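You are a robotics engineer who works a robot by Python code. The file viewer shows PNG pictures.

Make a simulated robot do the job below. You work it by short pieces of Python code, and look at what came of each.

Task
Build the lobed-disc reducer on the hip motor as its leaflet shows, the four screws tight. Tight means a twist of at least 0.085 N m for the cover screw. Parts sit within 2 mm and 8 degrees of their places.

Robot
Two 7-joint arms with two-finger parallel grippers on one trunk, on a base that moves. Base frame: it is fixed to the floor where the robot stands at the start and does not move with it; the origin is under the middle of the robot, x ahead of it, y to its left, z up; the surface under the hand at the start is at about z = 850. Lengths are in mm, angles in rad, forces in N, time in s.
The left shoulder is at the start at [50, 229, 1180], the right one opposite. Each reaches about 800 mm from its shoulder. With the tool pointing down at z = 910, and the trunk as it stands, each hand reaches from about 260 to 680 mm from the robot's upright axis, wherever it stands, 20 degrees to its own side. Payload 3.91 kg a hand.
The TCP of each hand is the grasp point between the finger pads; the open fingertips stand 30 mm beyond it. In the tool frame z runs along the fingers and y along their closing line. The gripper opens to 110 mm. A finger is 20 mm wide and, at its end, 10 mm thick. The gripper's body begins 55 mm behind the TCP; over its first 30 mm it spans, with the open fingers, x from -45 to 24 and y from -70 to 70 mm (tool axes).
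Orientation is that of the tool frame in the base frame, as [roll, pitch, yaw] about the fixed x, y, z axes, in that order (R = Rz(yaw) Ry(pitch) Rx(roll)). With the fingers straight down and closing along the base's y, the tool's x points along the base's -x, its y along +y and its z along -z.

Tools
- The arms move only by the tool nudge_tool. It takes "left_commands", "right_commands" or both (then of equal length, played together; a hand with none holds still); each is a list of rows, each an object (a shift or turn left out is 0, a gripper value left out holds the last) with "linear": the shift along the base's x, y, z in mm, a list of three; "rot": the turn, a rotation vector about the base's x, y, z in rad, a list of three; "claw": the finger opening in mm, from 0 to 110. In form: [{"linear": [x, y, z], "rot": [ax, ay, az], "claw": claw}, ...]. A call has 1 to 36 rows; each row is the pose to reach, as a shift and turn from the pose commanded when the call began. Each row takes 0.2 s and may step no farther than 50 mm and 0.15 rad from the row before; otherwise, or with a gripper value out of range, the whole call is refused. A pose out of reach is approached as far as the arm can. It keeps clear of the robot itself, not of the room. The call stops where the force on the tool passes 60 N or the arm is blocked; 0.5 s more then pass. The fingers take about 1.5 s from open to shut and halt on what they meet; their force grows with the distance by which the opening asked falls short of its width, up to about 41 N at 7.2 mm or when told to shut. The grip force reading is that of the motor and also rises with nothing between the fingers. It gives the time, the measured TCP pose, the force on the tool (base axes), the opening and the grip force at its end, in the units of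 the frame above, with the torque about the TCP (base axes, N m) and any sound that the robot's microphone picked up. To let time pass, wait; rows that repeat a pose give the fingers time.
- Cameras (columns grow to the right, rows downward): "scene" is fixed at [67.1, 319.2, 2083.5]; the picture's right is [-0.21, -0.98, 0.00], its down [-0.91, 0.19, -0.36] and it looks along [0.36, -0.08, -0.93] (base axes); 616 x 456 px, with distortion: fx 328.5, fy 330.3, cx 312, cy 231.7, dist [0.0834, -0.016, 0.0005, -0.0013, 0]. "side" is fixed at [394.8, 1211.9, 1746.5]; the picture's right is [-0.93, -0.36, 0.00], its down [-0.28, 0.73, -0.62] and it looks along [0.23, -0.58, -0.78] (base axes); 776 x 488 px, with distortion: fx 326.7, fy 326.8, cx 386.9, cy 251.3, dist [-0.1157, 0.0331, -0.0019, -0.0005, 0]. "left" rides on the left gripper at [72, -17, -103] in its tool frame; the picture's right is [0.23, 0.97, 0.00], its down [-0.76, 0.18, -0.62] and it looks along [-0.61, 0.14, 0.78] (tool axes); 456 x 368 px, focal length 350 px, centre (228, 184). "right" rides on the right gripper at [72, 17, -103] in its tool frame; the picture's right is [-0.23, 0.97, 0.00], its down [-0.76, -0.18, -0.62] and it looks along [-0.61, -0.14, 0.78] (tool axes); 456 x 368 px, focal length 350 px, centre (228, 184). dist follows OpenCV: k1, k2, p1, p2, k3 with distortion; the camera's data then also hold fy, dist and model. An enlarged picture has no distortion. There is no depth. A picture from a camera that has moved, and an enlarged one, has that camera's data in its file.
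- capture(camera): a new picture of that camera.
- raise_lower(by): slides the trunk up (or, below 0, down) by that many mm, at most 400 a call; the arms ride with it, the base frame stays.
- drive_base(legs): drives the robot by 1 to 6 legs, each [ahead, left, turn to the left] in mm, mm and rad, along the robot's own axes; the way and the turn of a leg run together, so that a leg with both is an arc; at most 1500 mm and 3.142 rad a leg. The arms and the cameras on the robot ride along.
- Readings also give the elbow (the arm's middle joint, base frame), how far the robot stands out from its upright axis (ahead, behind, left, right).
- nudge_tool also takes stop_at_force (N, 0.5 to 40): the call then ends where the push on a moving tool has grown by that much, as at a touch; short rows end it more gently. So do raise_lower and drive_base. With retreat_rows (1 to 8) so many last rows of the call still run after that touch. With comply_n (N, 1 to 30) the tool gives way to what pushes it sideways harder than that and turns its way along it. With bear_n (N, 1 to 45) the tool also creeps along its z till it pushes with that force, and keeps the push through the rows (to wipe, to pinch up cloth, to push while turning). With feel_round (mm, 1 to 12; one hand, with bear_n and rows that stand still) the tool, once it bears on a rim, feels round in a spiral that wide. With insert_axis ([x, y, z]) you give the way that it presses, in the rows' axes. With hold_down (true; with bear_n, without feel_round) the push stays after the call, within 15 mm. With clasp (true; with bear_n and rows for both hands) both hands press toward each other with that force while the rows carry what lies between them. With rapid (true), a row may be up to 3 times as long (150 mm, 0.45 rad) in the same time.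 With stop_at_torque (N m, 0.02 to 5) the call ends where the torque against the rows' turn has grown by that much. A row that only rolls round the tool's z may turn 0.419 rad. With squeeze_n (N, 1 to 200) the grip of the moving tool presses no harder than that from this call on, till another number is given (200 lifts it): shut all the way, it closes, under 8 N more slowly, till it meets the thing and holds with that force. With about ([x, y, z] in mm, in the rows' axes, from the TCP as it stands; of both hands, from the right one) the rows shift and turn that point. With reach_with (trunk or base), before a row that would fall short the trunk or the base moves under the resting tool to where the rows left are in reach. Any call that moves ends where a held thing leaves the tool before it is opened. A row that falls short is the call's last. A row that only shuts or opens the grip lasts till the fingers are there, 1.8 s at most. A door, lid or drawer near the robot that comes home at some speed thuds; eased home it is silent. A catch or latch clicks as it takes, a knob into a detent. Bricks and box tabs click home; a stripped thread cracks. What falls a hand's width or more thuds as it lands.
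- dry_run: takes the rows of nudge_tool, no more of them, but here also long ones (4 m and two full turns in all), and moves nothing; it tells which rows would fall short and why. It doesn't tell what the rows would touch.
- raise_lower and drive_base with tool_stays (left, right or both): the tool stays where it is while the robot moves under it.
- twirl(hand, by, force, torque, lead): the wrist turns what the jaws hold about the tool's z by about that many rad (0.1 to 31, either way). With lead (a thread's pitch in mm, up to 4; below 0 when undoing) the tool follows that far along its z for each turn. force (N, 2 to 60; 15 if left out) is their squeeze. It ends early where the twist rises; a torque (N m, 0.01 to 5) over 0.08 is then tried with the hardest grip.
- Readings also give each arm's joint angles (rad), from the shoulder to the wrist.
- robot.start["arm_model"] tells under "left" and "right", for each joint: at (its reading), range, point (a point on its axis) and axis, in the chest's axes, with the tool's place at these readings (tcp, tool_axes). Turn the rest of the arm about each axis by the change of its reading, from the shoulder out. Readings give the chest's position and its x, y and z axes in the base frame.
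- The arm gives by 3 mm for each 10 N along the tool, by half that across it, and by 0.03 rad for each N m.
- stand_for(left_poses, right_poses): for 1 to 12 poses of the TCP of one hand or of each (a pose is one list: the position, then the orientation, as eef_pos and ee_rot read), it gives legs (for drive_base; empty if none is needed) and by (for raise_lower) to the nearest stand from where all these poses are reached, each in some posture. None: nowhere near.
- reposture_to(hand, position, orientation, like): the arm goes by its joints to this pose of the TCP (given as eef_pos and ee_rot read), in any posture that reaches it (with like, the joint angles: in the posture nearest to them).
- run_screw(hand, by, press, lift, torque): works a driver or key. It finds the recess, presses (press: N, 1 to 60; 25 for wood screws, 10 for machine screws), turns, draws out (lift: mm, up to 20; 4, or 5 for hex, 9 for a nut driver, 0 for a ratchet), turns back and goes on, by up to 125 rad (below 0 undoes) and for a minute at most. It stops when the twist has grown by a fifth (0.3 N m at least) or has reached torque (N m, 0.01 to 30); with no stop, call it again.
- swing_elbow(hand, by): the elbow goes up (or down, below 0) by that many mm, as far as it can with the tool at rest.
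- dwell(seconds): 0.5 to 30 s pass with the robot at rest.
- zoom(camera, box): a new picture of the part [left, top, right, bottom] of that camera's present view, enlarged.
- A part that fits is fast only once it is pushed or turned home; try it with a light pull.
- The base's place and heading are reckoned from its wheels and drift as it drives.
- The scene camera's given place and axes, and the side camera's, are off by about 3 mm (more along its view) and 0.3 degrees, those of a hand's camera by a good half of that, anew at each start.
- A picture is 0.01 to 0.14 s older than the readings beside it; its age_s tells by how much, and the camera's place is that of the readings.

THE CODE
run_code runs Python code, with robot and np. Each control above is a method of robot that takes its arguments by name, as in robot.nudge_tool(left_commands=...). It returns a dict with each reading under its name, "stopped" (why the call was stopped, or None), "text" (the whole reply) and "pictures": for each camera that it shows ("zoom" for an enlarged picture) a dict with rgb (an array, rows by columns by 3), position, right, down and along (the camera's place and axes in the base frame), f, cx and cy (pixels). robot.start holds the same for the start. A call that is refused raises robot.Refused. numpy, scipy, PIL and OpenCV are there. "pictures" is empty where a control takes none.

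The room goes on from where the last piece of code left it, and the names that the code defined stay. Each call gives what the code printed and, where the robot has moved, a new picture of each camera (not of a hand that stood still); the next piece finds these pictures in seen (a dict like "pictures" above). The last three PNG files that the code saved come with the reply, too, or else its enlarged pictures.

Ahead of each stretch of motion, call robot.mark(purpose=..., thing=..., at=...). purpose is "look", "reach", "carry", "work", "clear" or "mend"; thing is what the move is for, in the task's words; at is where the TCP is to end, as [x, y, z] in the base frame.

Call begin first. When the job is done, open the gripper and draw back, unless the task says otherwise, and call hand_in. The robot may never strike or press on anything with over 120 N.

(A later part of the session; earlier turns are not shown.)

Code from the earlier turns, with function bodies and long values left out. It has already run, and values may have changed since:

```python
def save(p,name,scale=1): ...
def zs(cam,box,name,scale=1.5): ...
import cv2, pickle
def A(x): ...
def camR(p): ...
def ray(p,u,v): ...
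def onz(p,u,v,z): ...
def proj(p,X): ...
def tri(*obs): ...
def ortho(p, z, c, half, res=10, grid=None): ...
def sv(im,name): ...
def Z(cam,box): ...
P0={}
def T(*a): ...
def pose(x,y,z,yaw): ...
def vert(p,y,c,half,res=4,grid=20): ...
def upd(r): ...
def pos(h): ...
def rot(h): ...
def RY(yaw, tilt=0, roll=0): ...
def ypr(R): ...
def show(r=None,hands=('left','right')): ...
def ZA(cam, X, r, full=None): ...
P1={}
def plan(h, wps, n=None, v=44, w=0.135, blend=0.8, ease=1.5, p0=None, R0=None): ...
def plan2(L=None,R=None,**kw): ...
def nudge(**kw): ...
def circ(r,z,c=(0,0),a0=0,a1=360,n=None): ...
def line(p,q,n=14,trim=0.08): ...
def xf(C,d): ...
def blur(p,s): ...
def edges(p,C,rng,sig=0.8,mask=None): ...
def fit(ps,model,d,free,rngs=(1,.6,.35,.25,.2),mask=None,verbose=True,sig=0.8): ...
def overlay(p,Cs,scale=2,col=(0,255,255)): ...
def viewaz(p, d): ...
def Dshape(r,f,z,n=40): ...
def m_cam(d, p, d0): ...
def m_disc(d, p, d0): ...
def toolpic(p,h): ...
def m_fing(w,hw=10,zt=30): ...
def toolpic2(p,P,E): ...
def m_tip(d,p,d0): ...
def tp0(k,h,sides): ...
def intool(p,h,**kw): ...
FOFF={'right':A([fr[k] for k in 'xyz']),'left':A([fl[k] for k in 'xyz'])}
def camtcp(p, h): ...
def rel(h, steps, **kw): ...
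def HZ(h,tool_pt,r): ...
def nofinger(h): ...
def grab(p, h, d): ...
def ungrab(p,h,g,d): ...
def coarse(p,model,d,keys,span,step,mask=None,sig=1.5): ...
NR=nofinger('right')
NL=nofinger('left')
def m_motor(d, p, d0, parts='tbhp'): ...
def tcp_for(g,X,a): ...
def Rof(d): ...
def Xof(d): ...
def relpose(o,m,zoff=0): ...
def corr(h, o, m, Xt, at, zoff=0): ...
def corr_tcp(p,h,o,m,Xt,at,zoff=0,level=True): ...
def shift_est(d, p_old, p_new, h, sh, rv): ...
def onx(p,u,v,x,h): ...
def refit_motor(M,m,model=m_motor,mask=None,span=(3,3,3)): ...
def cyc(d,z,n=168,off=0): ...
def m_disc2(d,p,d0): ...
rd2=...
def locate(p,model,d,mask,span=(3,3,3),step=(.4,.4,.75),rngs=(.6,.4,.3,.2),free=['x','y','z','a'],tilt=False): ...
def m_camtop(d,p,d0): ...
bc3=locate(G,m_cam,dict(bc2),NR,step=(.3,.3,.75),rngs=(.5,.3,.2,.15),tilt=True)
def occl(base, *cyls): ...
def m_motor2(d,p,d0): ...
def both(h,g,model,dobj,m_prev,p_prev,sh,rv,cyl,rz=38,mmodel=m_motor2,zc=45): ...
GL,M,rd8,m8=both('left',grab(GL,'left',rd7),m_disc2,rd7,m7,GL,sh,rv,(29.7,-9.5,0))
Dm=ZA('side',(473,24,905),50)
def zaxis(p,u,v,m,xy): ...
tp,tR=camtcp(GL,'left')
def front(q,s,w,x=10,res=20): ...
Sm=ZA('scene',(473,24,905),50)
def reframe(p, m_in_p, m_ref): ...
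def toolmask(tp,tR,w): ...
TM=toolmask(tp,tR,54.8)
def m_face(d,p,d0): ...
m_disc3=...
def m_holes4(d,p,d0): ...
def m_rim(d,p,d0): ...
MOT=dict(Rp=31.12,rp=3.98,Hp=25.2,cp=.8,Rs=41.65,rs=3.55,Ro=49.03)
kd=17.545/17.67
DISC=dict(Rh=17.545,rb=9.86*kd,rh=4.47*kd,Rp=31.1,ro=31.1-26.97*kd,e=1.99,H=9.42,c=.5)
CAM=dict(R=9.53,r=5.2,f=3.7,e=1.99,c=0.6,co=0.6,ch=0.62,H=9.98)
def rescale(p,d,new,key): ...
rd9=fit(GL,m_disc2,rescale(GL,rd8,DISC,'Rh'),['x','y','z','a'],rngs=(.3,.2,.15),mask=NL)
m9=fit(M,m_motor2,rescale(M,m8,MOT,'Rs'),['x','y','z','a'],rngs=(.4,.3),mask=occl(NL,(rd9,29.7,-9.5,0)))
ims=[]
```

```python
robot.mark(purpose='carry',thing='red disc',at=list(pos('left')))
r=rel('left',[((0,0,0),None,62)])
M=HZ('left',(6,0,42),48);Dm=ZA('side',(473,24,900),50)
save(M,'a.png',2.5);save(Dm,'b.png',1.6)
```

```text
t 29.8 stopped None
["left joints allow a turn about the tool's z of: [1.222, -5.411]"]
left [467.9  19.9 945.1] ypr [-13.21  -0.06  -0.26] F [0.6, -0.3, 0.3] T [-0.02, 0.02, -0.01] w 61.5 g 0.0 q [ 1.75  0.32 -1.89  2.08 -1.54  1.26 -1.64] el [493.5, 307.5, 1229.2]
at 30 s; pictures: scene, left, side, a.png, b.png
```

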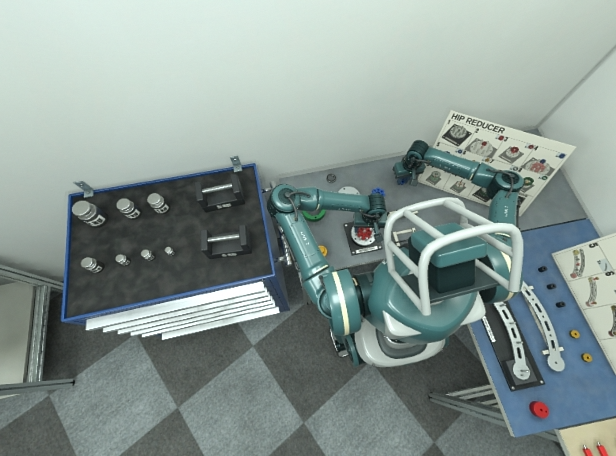

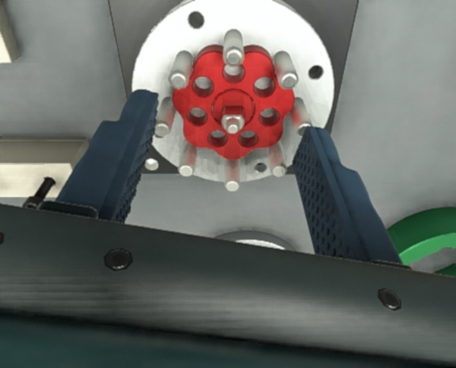

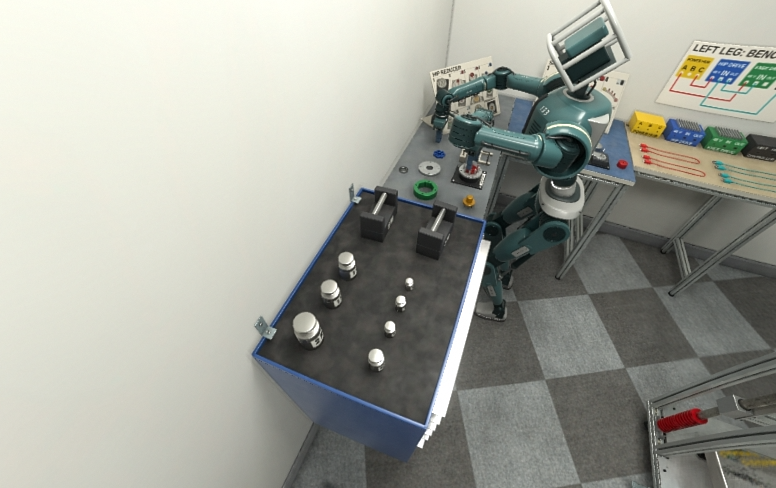

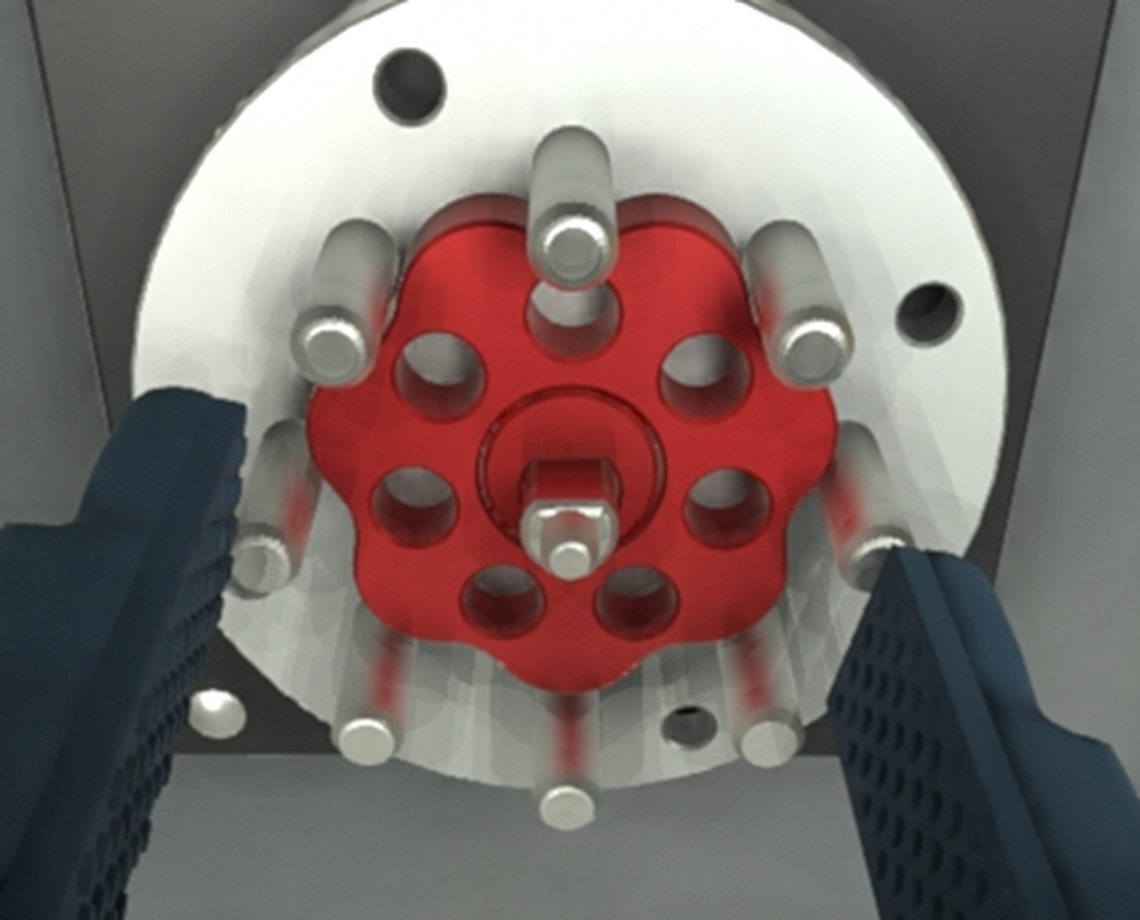

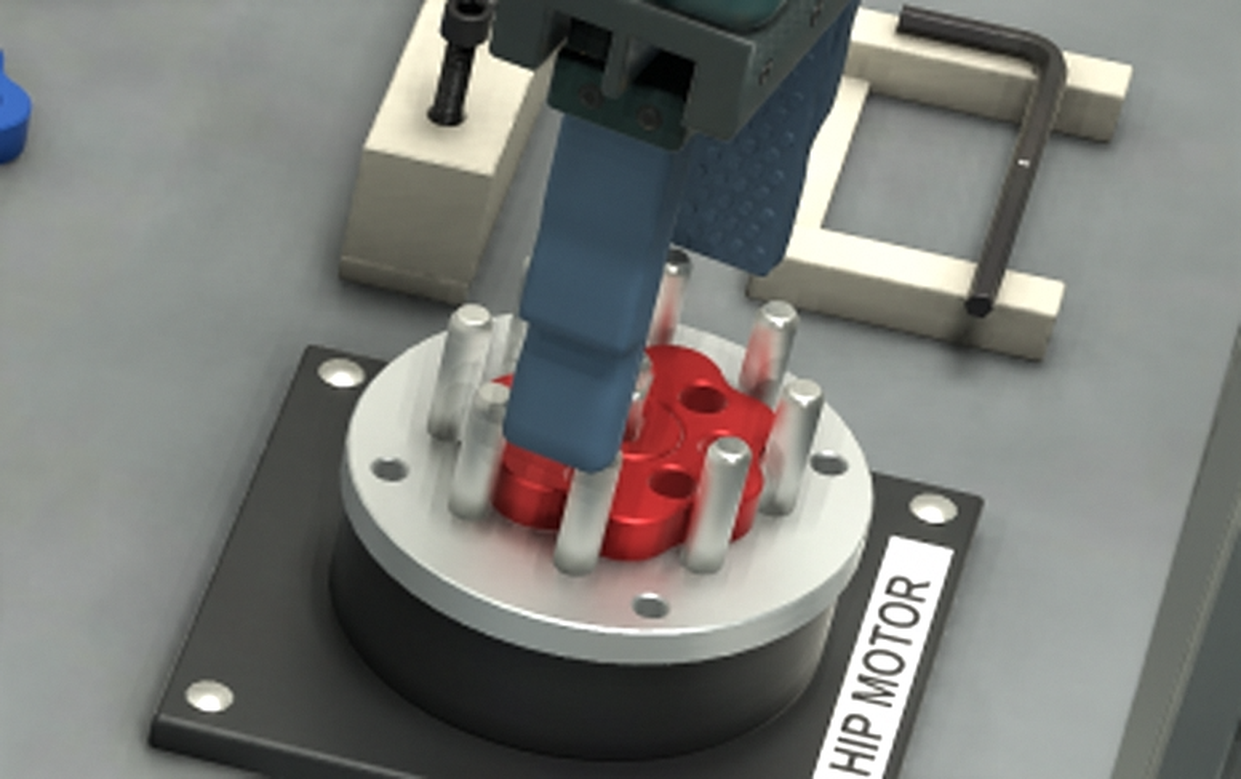

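```python
m10=fit(M,m_motor2,shift_est(m9,GL,M,'left',np.zeros(3),np.zeros(3)),['x','y','z','a'],rngs=(.6,.4,.3),mask=NL)
d10=fit(M,m_disc,dict(rd9,x=m10['x']-2,y=m10['y'],z=m10['z']+9.4,tx=0,ty=0),['x','y','z','a'],rngs=(.6,.4,.3));print(relpose(d10,m10,-9.42))
FOFF['left']=A([-0.92,0.84,1.9]);FOFF['right']=A([3.26,0.35,-0.5])   # z now refers to the fingertips that really touch
def m_hub(d,p,d0,pins=True):  # origin: centre of the top face
    az=viewaz(p,d0);o=[circ(d['r'],-d['c'],(0,0),az+95,az+265,30),circ(d['r'],-d['h'],(0,0),az-80,az+80,30),
      circ(d['R'],-d['h']-d['c2'],(0,0),az+60,az+125,14),circ(d['R'],-d['h']-d['c2'],(0,0),az-125,az-60,14),circ(d['R'],-d['h']-d['t']+d['c2'],(0,0),az-70,az+70,40)]
    for s in(-90,90):
        b=np.radians(az+s);q=(d['r']*np.cos(b),d['r']*np.sin(b));o.append(line(q+(-d['h'],),q+(-d['c'],),12))
    return np.vstack(o)
Dh=dict(P0['Dhub2'][0]);Dh['rgb']=np.mean([q['rgb'] for q in P0['Dhub2']],0).astype(np.uint8)
hb=dict(x=439.2,y=204.2,z=893.9,a=0,r=12.4,c=1,h=24,R=23,c2=.5,t=5)
h_=coarse(Dh,m_hub,hb,['x','y','h'],(3,3,4),(.3,.3,.5));hD=fit(Dh,m_hub,h_,['x','y','r','h','R','t'],rngs=(1.5,1,.7,.5))
h_=coarse(P0['Lhub'],m_hub,dict(hD,x=439.2,y=204.2),['x','y'],(3,3),(.3,.3));hL=fit(P0['Lhub'],m_hub,h_,['x','y','r','h','R','t'],rngs=(1,.7,.5,.3))
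sv(overlay(Dh,xf(m_hub(hD,Dh,hD),hD),2.5)[250:1000,500:1450],'a.png');sv(overlay(P0['Lhub'],xf(m_hub(hL,P0['Lhub'],hL),hL),2),'b.png')
im=cv2.resize(Dh['rgb'][250:370,280:480],None,fx=7,fy=7,interpolation=cv2.INTER_CUBIC);sv((255*(im/255.)**.6).astype(np.uint8),'c.png')
```

```text
{'x': 471.57, 'y': 22.89, 'z': 890.46, 'a': -0.17} n 313/434 med 0.063
{'x': 469.05, 'y': 23.11, 'z': 901.04, 'a': -180.32} n 179/228 med 0.103
(array([-2.523,  0.209,  1.163]), array([179.858,  -0.043,   0.024]))
{'x': 438.56, 'y': 203.98, 'r': 12.29, 'h': 24.08, 'R': 23.82, 't': 1.19} n 146/152 med 0.053
{'x': 439.96, 'y': 204.08, 'r': 12.57, 'h': 22.85, 'R': 23.61, 't': 0.98} n 148/152 med 0.023
at 30 s; pictures: a.png, b.png, c.png
```

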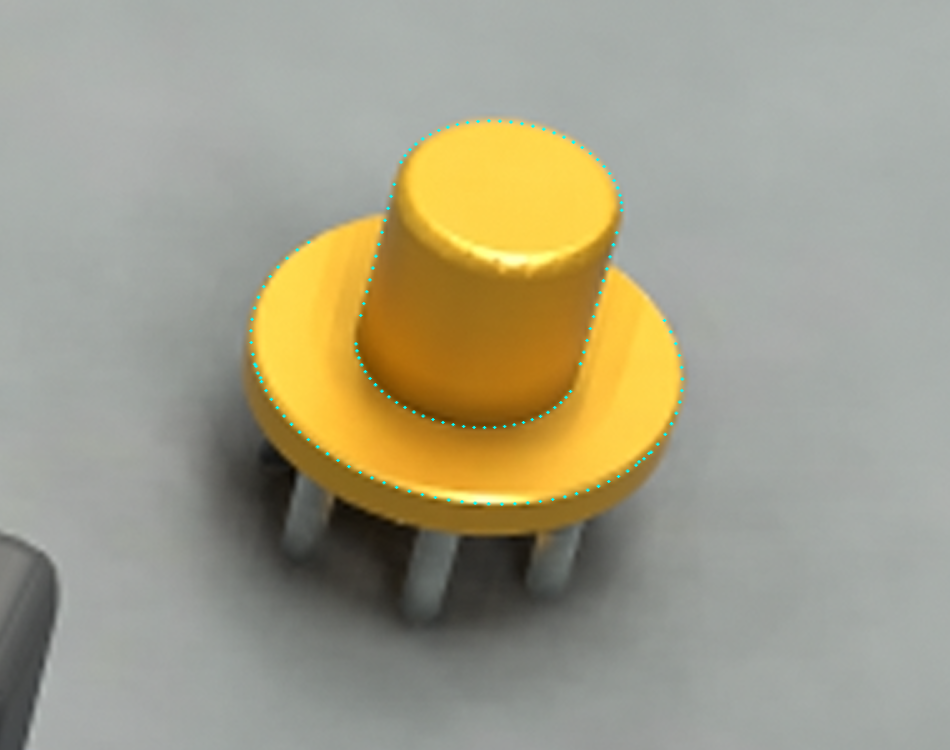

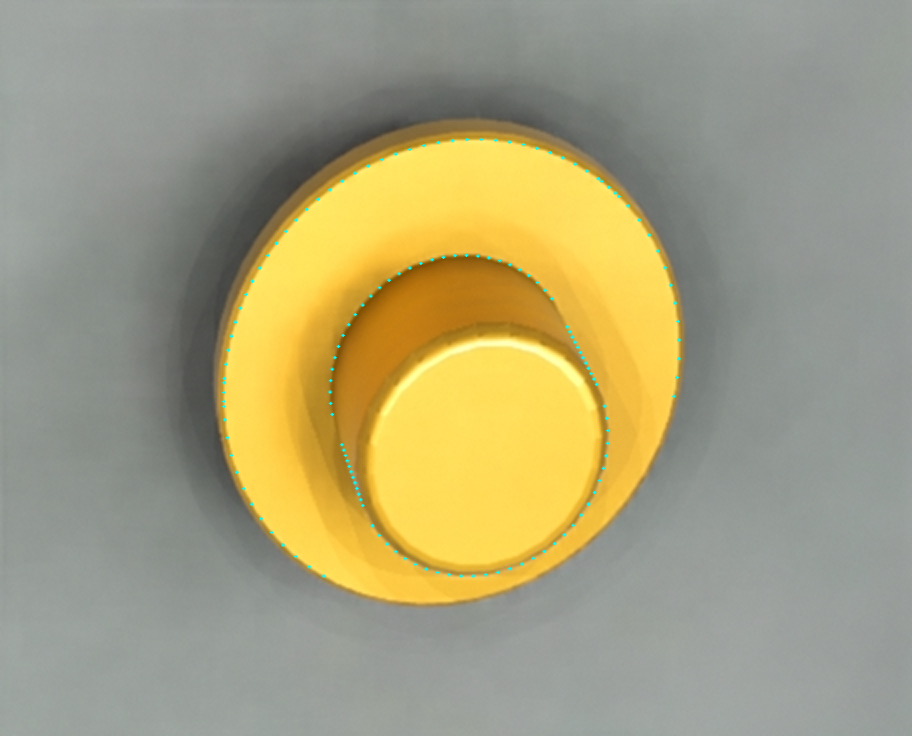

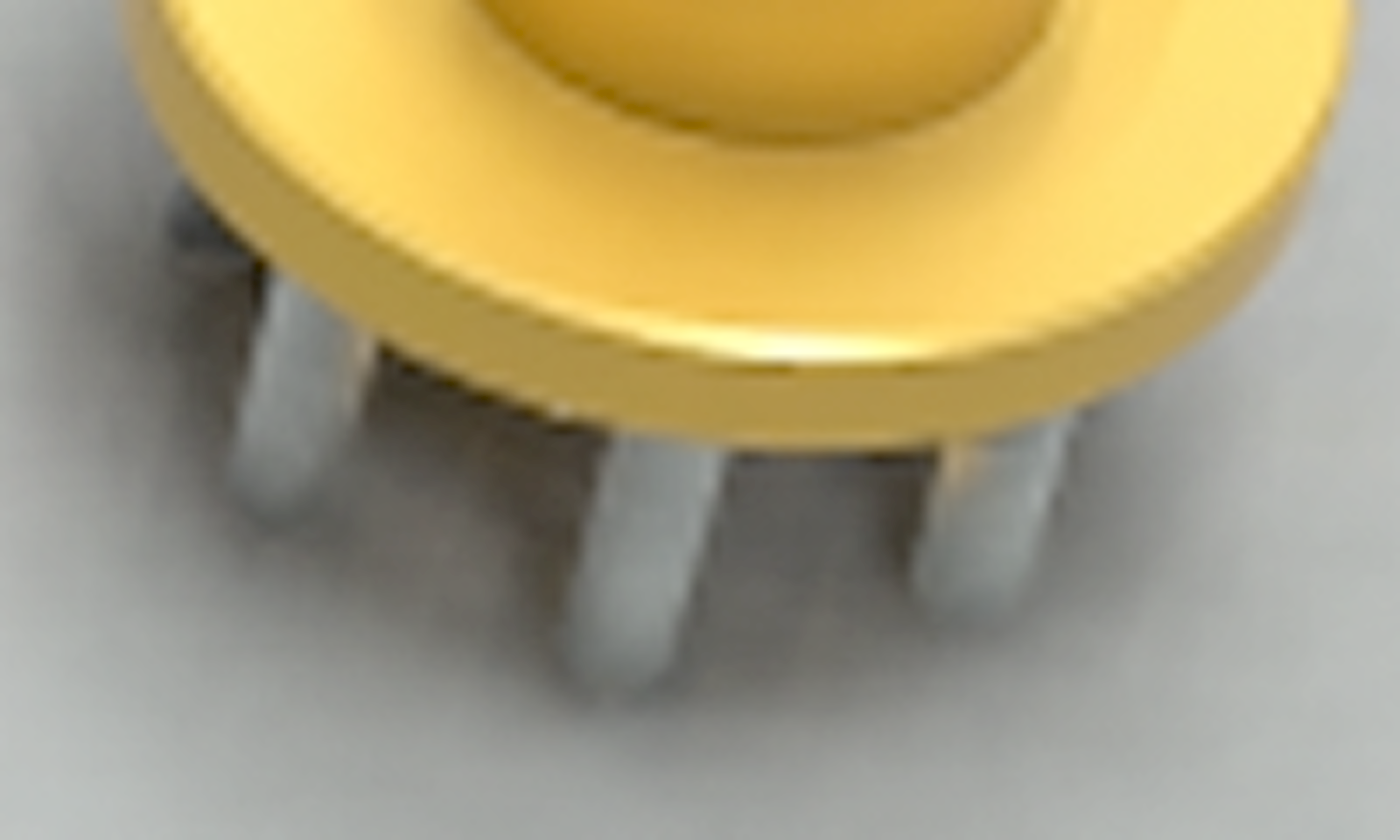

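```python
hD=fit(Dh,m_hub,dict(hD,t=4.6,R=24,c=1.5,h=24),['x','y','r','h','R','t'],rngs=(.8,.6,.5))
hL=fit(P0['Lhub'],m_hub,dict(hL,t=4.6,R=24.1,c=1.5,h=23.5),['x','y','r','h','R','t'],rngs=(.5,.4,.3))
def m_hpins(d,p,d0):
    o=[];az=viewaz(p,d0)
    for k,z0 in((-1,-40),(0,-36.5),(1,-38.5)):
        a=k*2*np.pi/7;c=(d['Rh']*np.cos(a),d['Rh']*np.sin(a))
        for s in(-90,90):
            b=np.radians(az+s);q=(c[0]+d['rq']*np.cos(b),c[1]+d['rq']*np.sin(b));o.append(line(q+(z0,),q+(-44.5,),14))
    return np.vstack(o)
hp=coarse(Dh,m_hpins,dict(hD,Rh=17.45,rq=2.1,a=84),['a'],(20,),(.5,),sig=1);print(hp['a'])
hp=fit(Dh,m_hpins,hp,['a','rq'],rngs=(.8,.6,.5));hp2=fit(Dh,m_hpins,hp,['a','rq','Rh'],rngs=(.6,.5));hp3=fit(Dh,m_hpins,hp,['a','rq','x'],rngs=(.6,.5))
q=dict(Dh,rgb=(255*(Dh['rgb']/255.)**.6).astype(np.uint8))
bot=np.vstack([circ(1.5,-47,(17.45*np.cos(k*2*np.pi/7),17.45*np.sin(k*2*np.pi/7))) for k in range(-2,2)])
sv(overlay(q,[xf(m_hub(hD,Dh,hD),hD),xf(m_hpins(hp,Dh,hp),hp),xf(bot,hp)],5)[650:1850,1350:2500],'a.png')
sv(overlay(P0['Lhub'],xf(m_hub(hL,P0['Lhub'],hL),hL),2),'b.png')
```

```text
{'x': 438.59, 'y': 203.38, 'r': 12.29, 'h': 24.63, 'R': 23.86, 't': 5.93} n 148/152 med 0.057
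{'x': 440.12, 'y': 204.22, 'r': 12.56, 'h': 23.61, 'R': 24.19, 't': 6.37} n 135/152 med 0.030
99.5
{'a': 99.4, 'rq': 2.28} n 83/84 med 0.035
{'a': 99.4, 'rq': 2.28, 'Rh': 17.47} n 83/84 med 0.035
{'a': 99.43, 'rq': 2.28, 'x': 438.59} n 83/84 med 0.035
at 30 s; pictures: a.png, b.png
```

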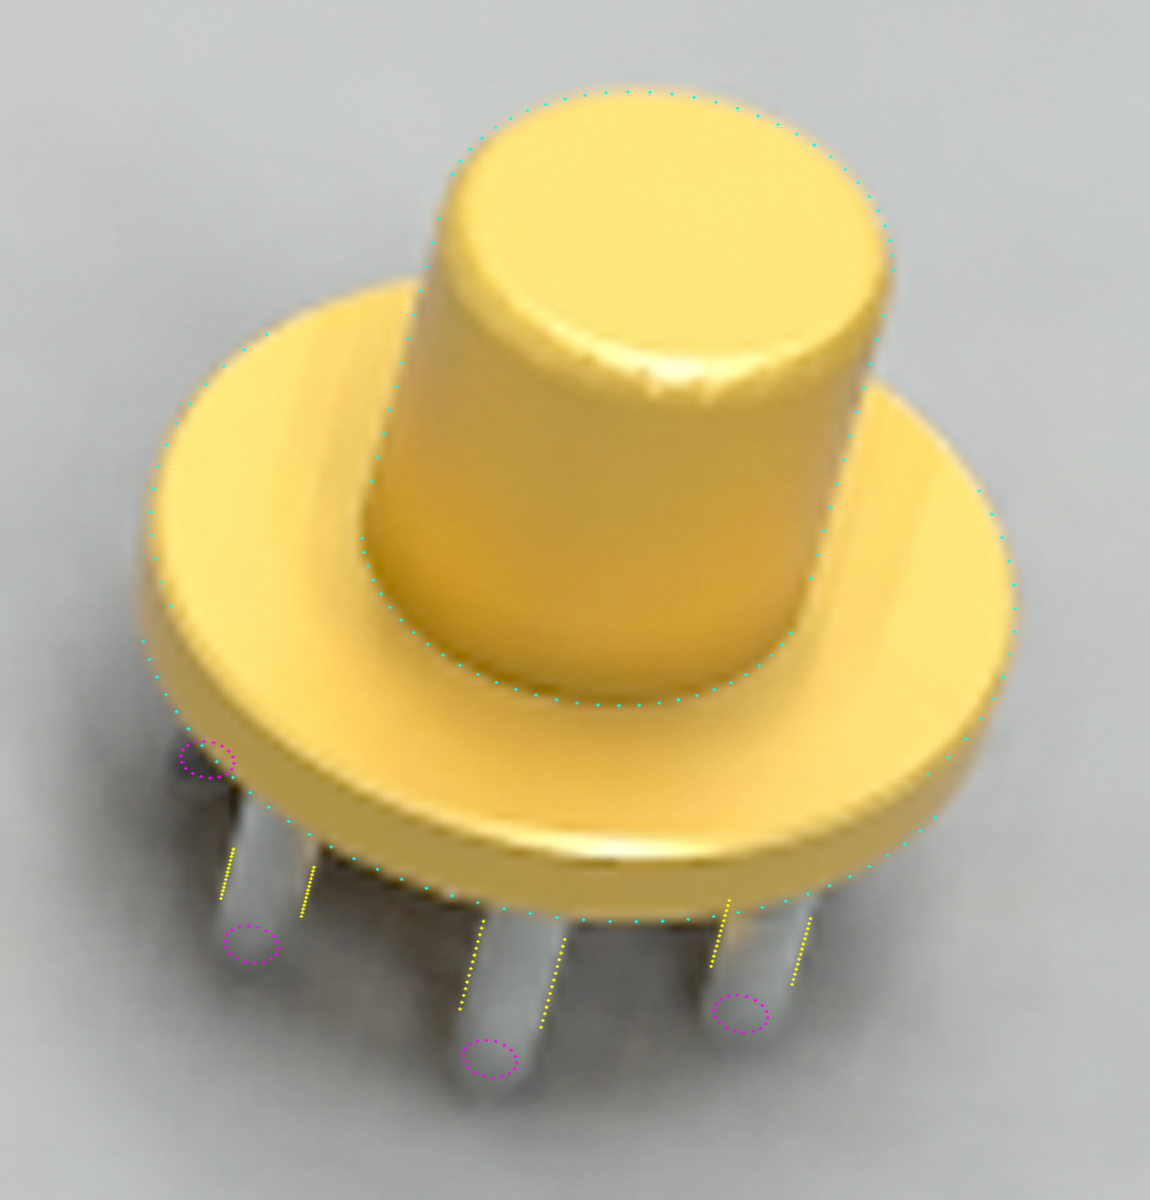

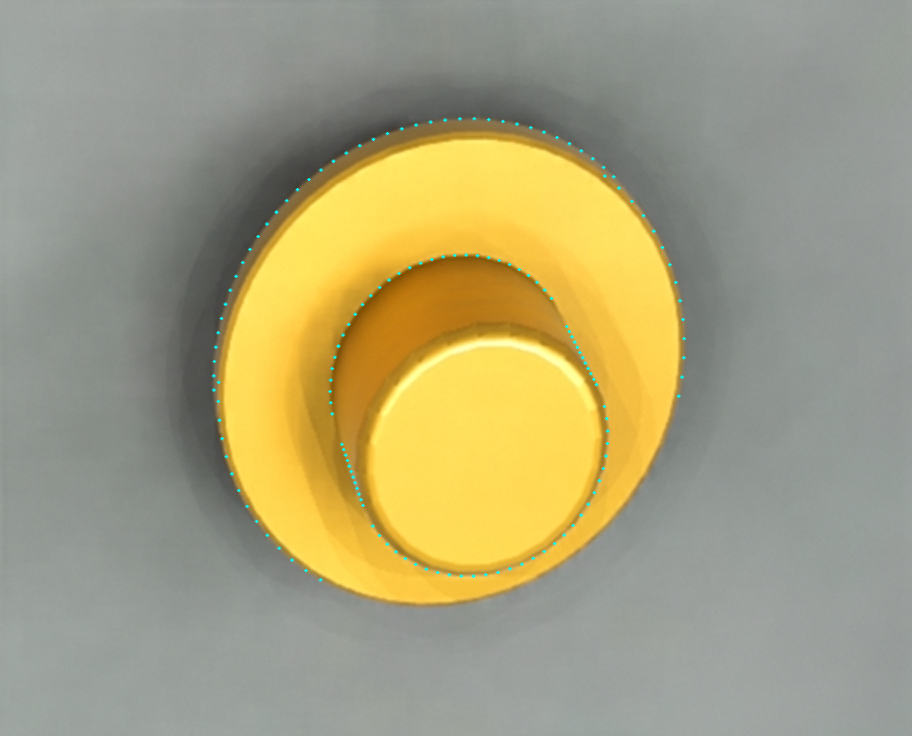

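```python
G=HZ('right',(0,0,25),18)
bc4=locate(G,m_cam,dict(rescale(G,bc3,dict(CAM,e=-1.99),'R'),tx=0,ty=0),NR,span=(2,2,2),step=(.3,.3,.6),rngs=(.5,.3,.2,.15));g_bc=grab(G,'right',bc4);print(g_bc[0])
MOTP=A([468.0,21.0,890.8])
pT,RT=tcp_for(g_bc,MOTP+A([0,0,38]),180);print(pT,ypr(RT))
p=pos('right');pl=pos('left')
Rr=plan('right',[(p+A([-6,8,42]),RY(-3)),((625,-150,965),RY(-25)),((485,2,982),RY(-132)),(pT,RT)])
Ll=plan('left',[(pl+A([0,4,32]),None,50),((445,165,985),RY(5),44),((434,208,965),RY(10),44)],n=10);Ll+=[Ll[-1]]*(len(Rr)-len(Ll))
print(len(Rr),robot.dry_run(left_commands=Ll,right_commands=Rr)['text'])
robot.mark(purpose='carry',thing='blue cam',at=list(pT))
r=nudge(left_commands=Ll,right_commands=Rr)
G=HZ('right',(0,0,25),18);M=HZ('right',(5,0,48),58)
h2=fit(G,m_cam,ungrab(G,'right',g_bc,bc4),['x','y','z','a'],rngs=(.3,.2,.15),mask=NR);print(grab(G,'right',h2)[0])
def m_motor3(d,p,d0):
    az=viewaz(p,d0);return np.vstack([m_motor(d,p,d0),circ(d['Ro'],-.5,(0,0),az+60,az+100,14),circ(d['Ro'],-.5,(0,0),az-100,az-60,14)])
mg=dict(MOT,x=h2['x'],y=h2['y'],z=h2['z']-38,a=0,tx=0,ty=0)
m2=locate(M,m_motor3,mg,occl(NR,(mg,27,0,9.4)),span=(4,4,3),step=(.5,.5,.75),rngs=(.8,.5,.4,.3))
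print(relpose(h2,m2,-9.98))
sv(np.hstack([overlay(G,xf(m_cam(h2,G,h2),h2)),overlay(M,xf(m_motor3(m2,M,m2),m2))]),'a.png')
```

```text
{'x': 666.04, 'y': -205.09, 'z': 860.92, 'a': -35.7} n 198/270 med 0.014
[-0.682 -1.341 21.58 ]
[469.377  20.373 950.379] [-144.273    0.187    0.073]
21 every row is in reach
t 34.5 stopped None
["left joints allow a turn about the tool's z of: [1.396, -4.538]", "right joints allow a turn about the tool's z of: [1.92, -4.014]"]
left [436.  206.9 965.1] ypr [10.12  0.23  0.03] F [0.4, -0.6, -0.9] T [-0.05, -0.02, 0.01] w 44.1 g 0.0 q [ 1.88  1.07 -2.    2.47 -1.61  1.36 -1.59] el [355.8, 490.1, 1218.5]
right [469.2  19.3 952. ] ypr [-144.59   -0.      0.21] F [1.3, 0.2, -0.4] T [-0.01, 0.02, 0.0] w 18.1 g 12.2 q [ 1.39  0.22 -1.52  1.96 -1.73  1.65  1.12] el [499.7, -278.4, 1121.0]
{'x': 471.66, 'y': 23.25, 'z': 930.91, 'a': 179.52} n 181/270 med 0.024
[-0.553 -1.306 21.392]
{'x': 472.08, 'y': 23.27, 'z': 891.07, 'a': -0.09} n 249/430 med 0.045
(array([-0.41 , -0.006, 29.857]), array([179.611,   0.055,  -0.065]))
at 34 s; pictures: scene, right, left, side, a.png
```

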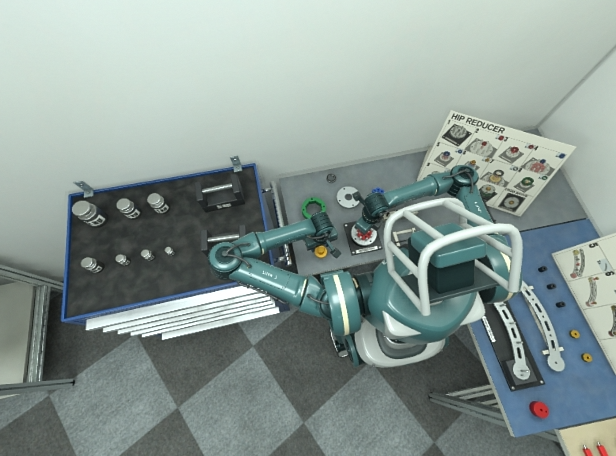

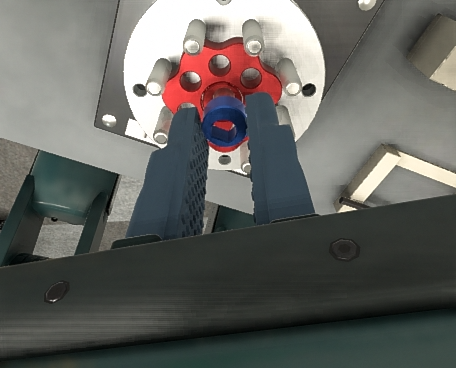

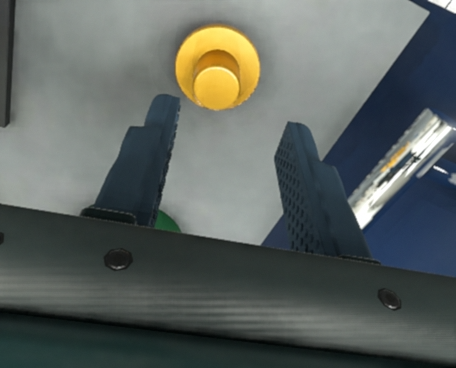

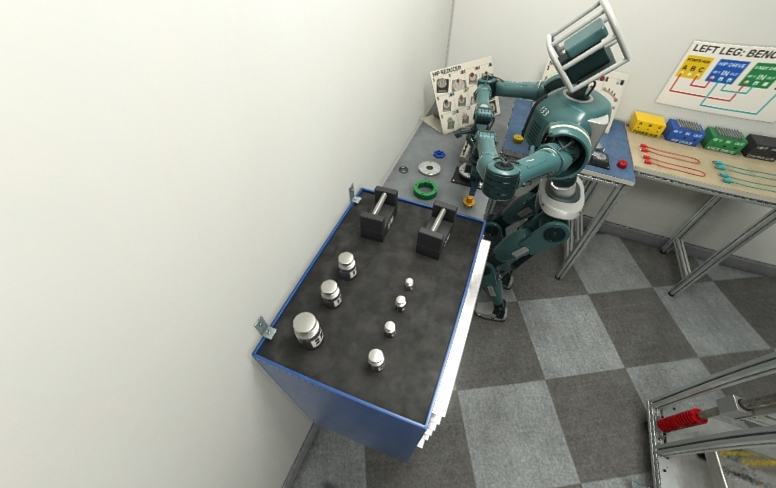

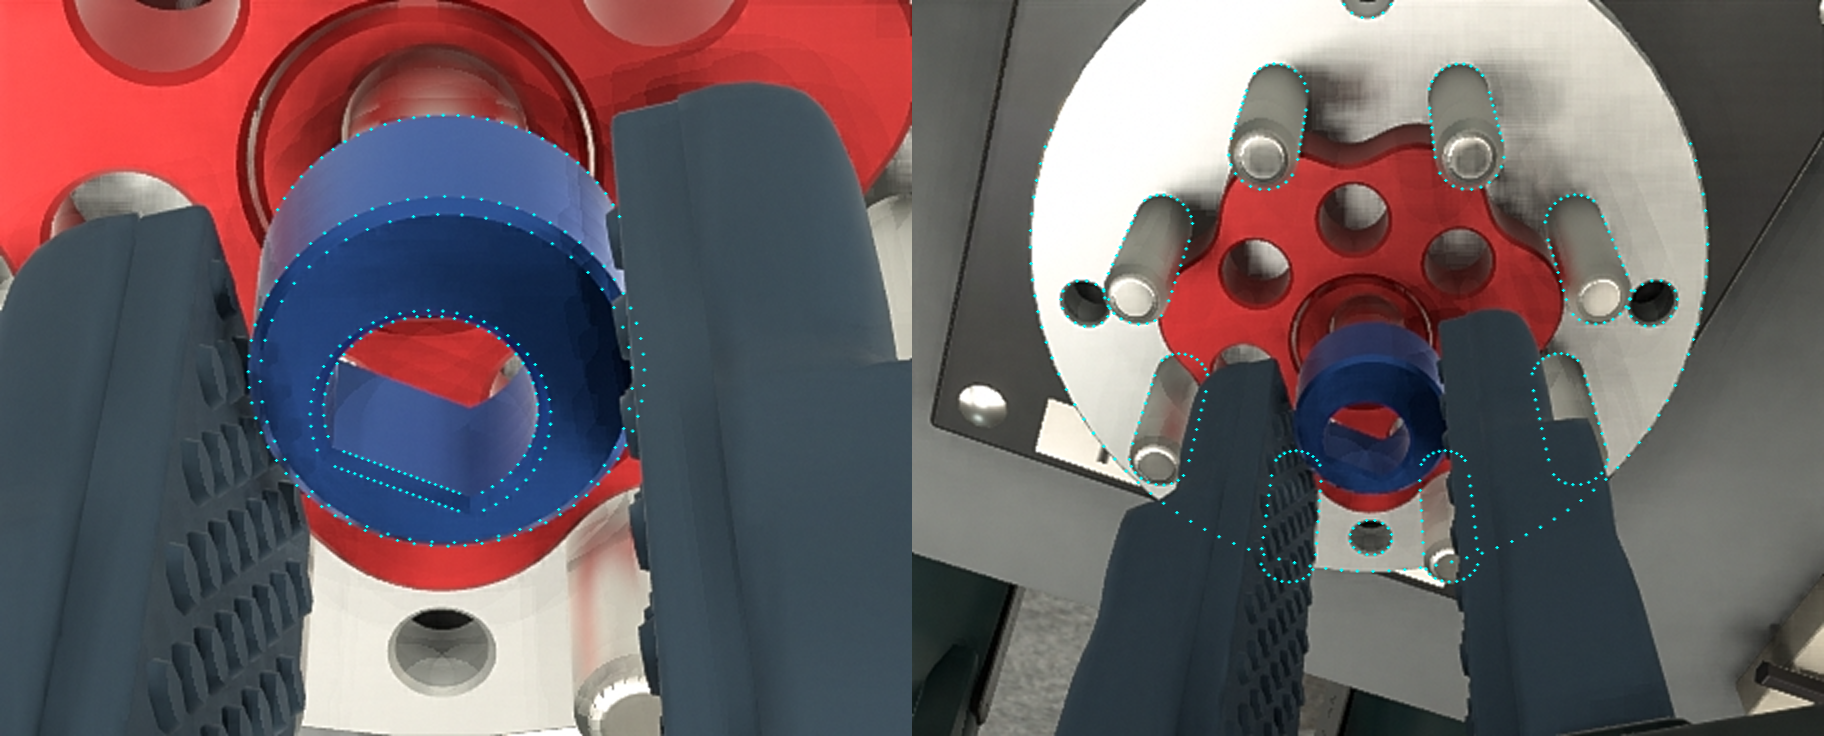

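```python
rv=A([0,0,np.radians(.4)]);sh=A([.55,0,-19.9])
robot.mark(purpose='carry',thing='blue cam',at=list(pos('right')+sh))
r=rel('right',[((.55,0,z),rv) for z in(-3,-7,-9.5,-12,-15.5,-18.5,-20,-21,-22)],stop_at_force=5)
G,M,h3,m3=both('right',g_bc,m_cam,h2,m2,G,sh,rv,(9.6,-10,0),18,m_motor3,38)
print(relpose(h3,m3,-9.98),grab(G,'right',h3)[0])
sv(np.hstack([overlay(G,xf(m_cam(h3,G,h3),h3)),overlay(M,xf(m_motor3(m3,M,m3),m3))]),'a.png')
```

```text
t 36.5 stopped stopped in row 8 (right hand): the force on the tool changed by as much as was asked; the commanded pose now lies on the row's line, as far along as the tool got
["right joints allow a turn about the tool's z of: [1.92, -4.014]", "stopped in row 8 (right hand): the force on the tool changed by as much as was asked; the commanded pose now lies on the row's line, as far along as the tool got"]
right [470.3  21.  932.4] ypr [-143.9    -0.      0.09] F [0.6, -0.3, 1.2] T [0.01, -0.01, -0.01] w 18.1 g 12.1 q [ 1.36  0.22 -1.56  1.96 -1.78  1.62  1.1 ] el [496.4, -278.2, 1111.6]
{'x': 471.39, 'y': 22.97, 'z': 911.26, 'a': -180.71} n 170/270 med 0.024
{'x': 471.32, 'y': 22.98, 'z': 890.96, 'a': -0.17} n 241/430 med 0.048
(array([ 0.082, -0.024, 10.316]), array([179.465,  -0.061,  -0.054])) [-0.505 -1.317 21.313]
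at 36 s; pictures: scene, right, side, a.png
```

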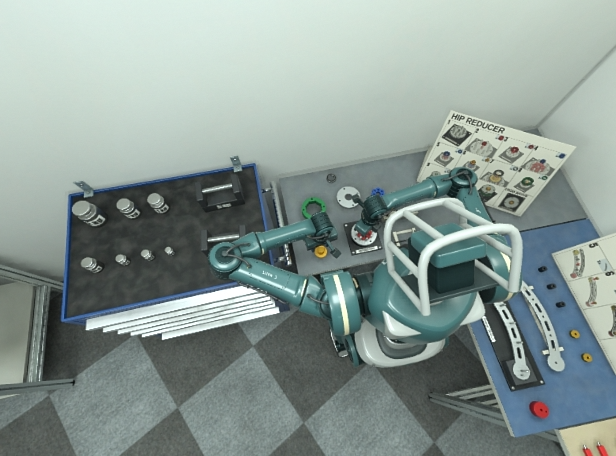

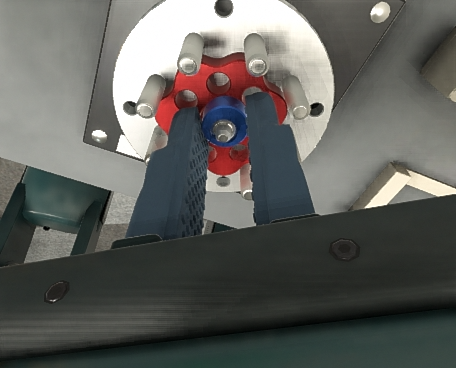

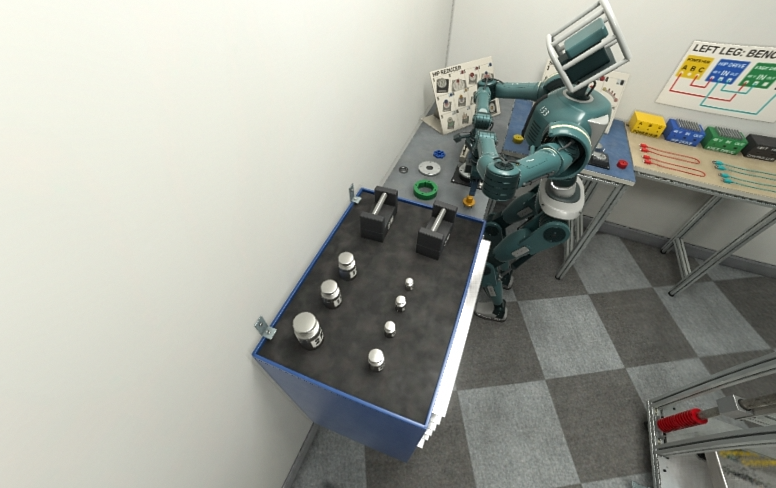

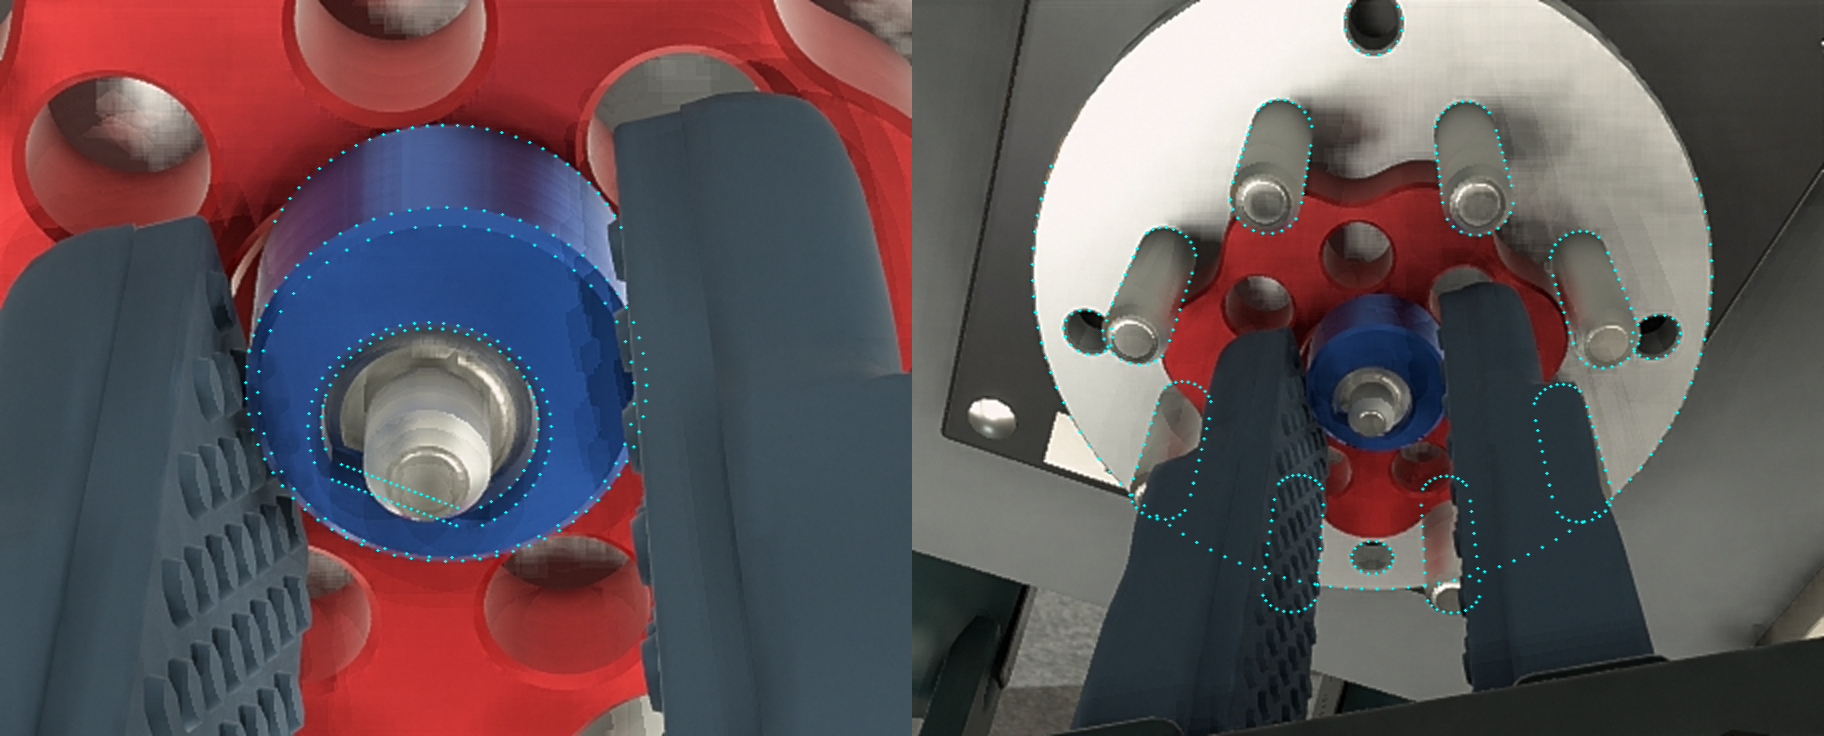

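```python
bd=coarse(P1['Rbdisc'],m_disc2,dict(DISC,x=634.5,y=-87.6,z=859,a=86.3,ph=180/7),['x','y'],(2,2),(.3,.3));bd=fit(P1['Rbdisc'],m_disc2,bd,['x','y','a'],rngs=(.6,.4,.3))
pD=A([bd['x']+2.4,bd['y']-1.9,859.5+25.5+26]);yD=bd['a']+360/7-270;print(pD,yD)
robot.mark(purpose='clear',thing='blue cam',at=list(pos('right')+A([0,0,40])))
r=rel('right',[((0,0,0),None,25)])
p=pos('right')
c=plan2(R=[(p+A([0,0,42]),None,25),((540,-25,975),RY(-139),68),(pD+A([-8,5,30]),RY(yD),68),(pD,RY(yD),68)]);print(len(c['right_commands']),robot.dry_run(**c)['text'])
robot.mark(purpose='reach',thing='blue disc',at=list(pD))
r=nudge(**c)
G=HZ('right',(0,0,52),38)
bd2=locate(G,m_disc2,dict(bd,x=bd['x']+4,y=bd['y'],z=860),NR,span=(4,4,2.25),tilt=False)
print(grab(G,'right',bd2)[0],camtcp(G,'right')[0],ypr(camtcp(G,'right')[1]))
sv(overlay(G,xf(m_disc2(bd2,G,bd2),bd2)),'a.png')
```

```text
{'x': 634.16, 'y': -88.32, 'a': 86.21} n 327/435 med 0.090
[636.563 -90.224 911.   ] -132.36050194547647
t 37.0 stopped None
["right joints allow a turn about the tool's z of: [1.92, -4.014]"]
right [470.3  21.  932.3] ypr [-143.9    -0.      0.09] F [-0.8, -0.9, 0.2] T [-0.01, 0.01, 0.02] w 25.3 g 0.0 q [ 1.36  0.22 -1.56  1.96 -1.78  1.62  1.1 ] el [496.4, -278.2, 1111.6]
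8 every row is in reach
t 39.1 stopped None
["right joints allow a turn about the tool's z of: [2.793, -3.142]"]
right [637.3 -90.3 912. ] ypr [-131.93    0.06   -0.15] F [0.0, 1.2, 0.3] T [0.01, -0.01, 0.03] w 68.1 g 0.0 q [ 1.36  0.45 -1.52  1.53 -1.76  1.53  0.24] el [477.6, -342.7, 1118.8]
{'x': 637.68, 'y': -87.46, 'z': 860.06, 'a': 86.2} n 390/446 med 0.026
[-0.47  -2.544 51.142] [640.079 -88.732 911.193] [-132.079    0.219   -0.101]
at 39 s; pictures: scene, right, side, a.png
```

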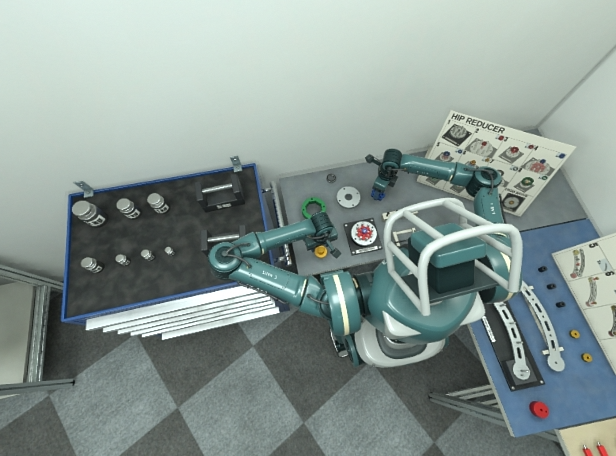

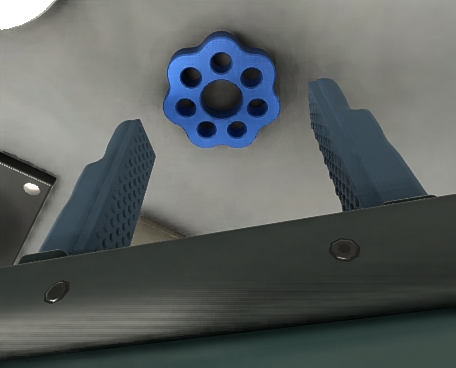

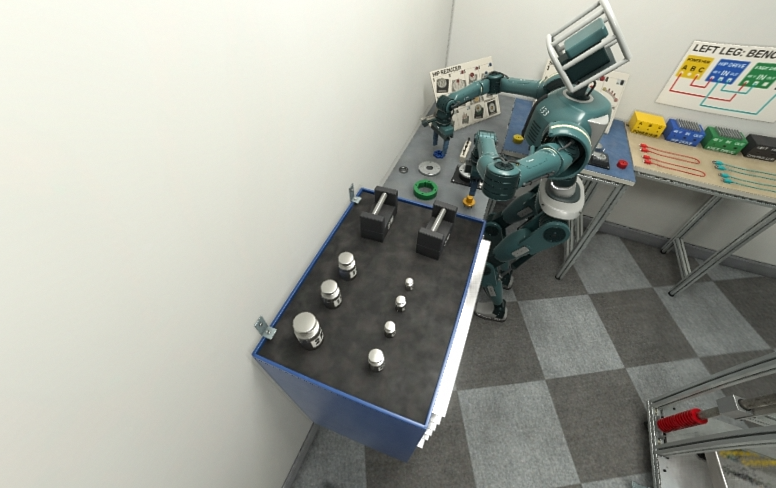

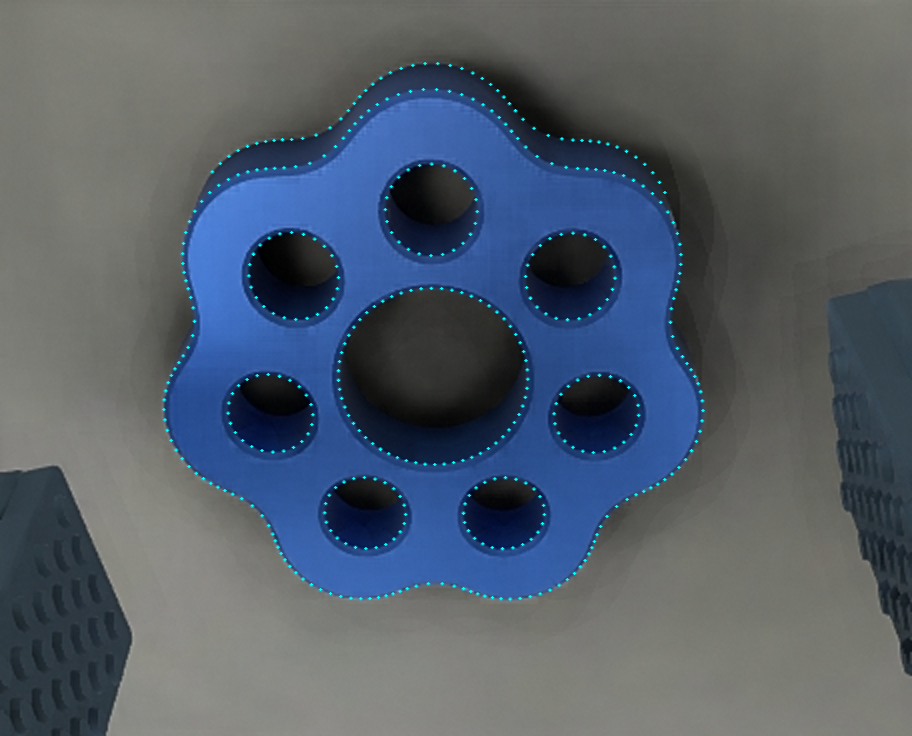

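```python
tp,tR=camtcp(G,'right');Rg=RY(bd2['a']+360/7-270)
pg=Xof(bd2)-Rg.apply([0,0.85,25.1]);sh=pg-tp;rv=(Rg*tR.inv()).as_rotvec();rv[:2]*=.5;print(sh,np.degrees(rv))
sh=sh+A([-.4,0,0])
robot.mark(purpose='reach',thing='blue disc',at=list(pos('right')+sh))
r=rel('right',[(sh*A([f,f,g]),rv*f,64) for f,g in((.6,.3),(1,.7),(1,.93),(1,1))]+[(sh,rv,0)],squeeze_n=15)
G=HZ('right',(0,0,26),38)
bd3=locate(G,m_disc2,bd2,NR,span=(2,2,2.25),tilt=True);g_bd=grab(G,'right',dict(bd3,tx=0,ty=0));print(g_bd[0])
sv(overlay(G,xf(m_disc2(bd3,G,bd3),bd3)),'a.png')
```

```text
[ -3.03    1.844 -26.035] [ 0.047 -0.111 -0.297]
t 41.4 stopped None
["right joints allow a turn about the tool's z of: [2.793, -3.142]"]
right [633.1 -88.4 884.4] ypr [-132.56    0.06    0.09] F [0.4, -0.9, -1.0] T [-0.03, -0.03, 0.0] w 54.8 g 12.1 q [ 1.32  0.44 -1.54  1.52 -1.79  1.48  0.26] el [481.5, -343.9, 1104.9]
{'x': 636.33, 'y': -86.03, 'z': 861.62, 'a': 85.91, 'tx': 0.02, 'ty': 0.0} n 389/446 med 0.027
[ 0.219  0.727 24.011]
at 41 s; pictures: scene, right, side, a.png
```

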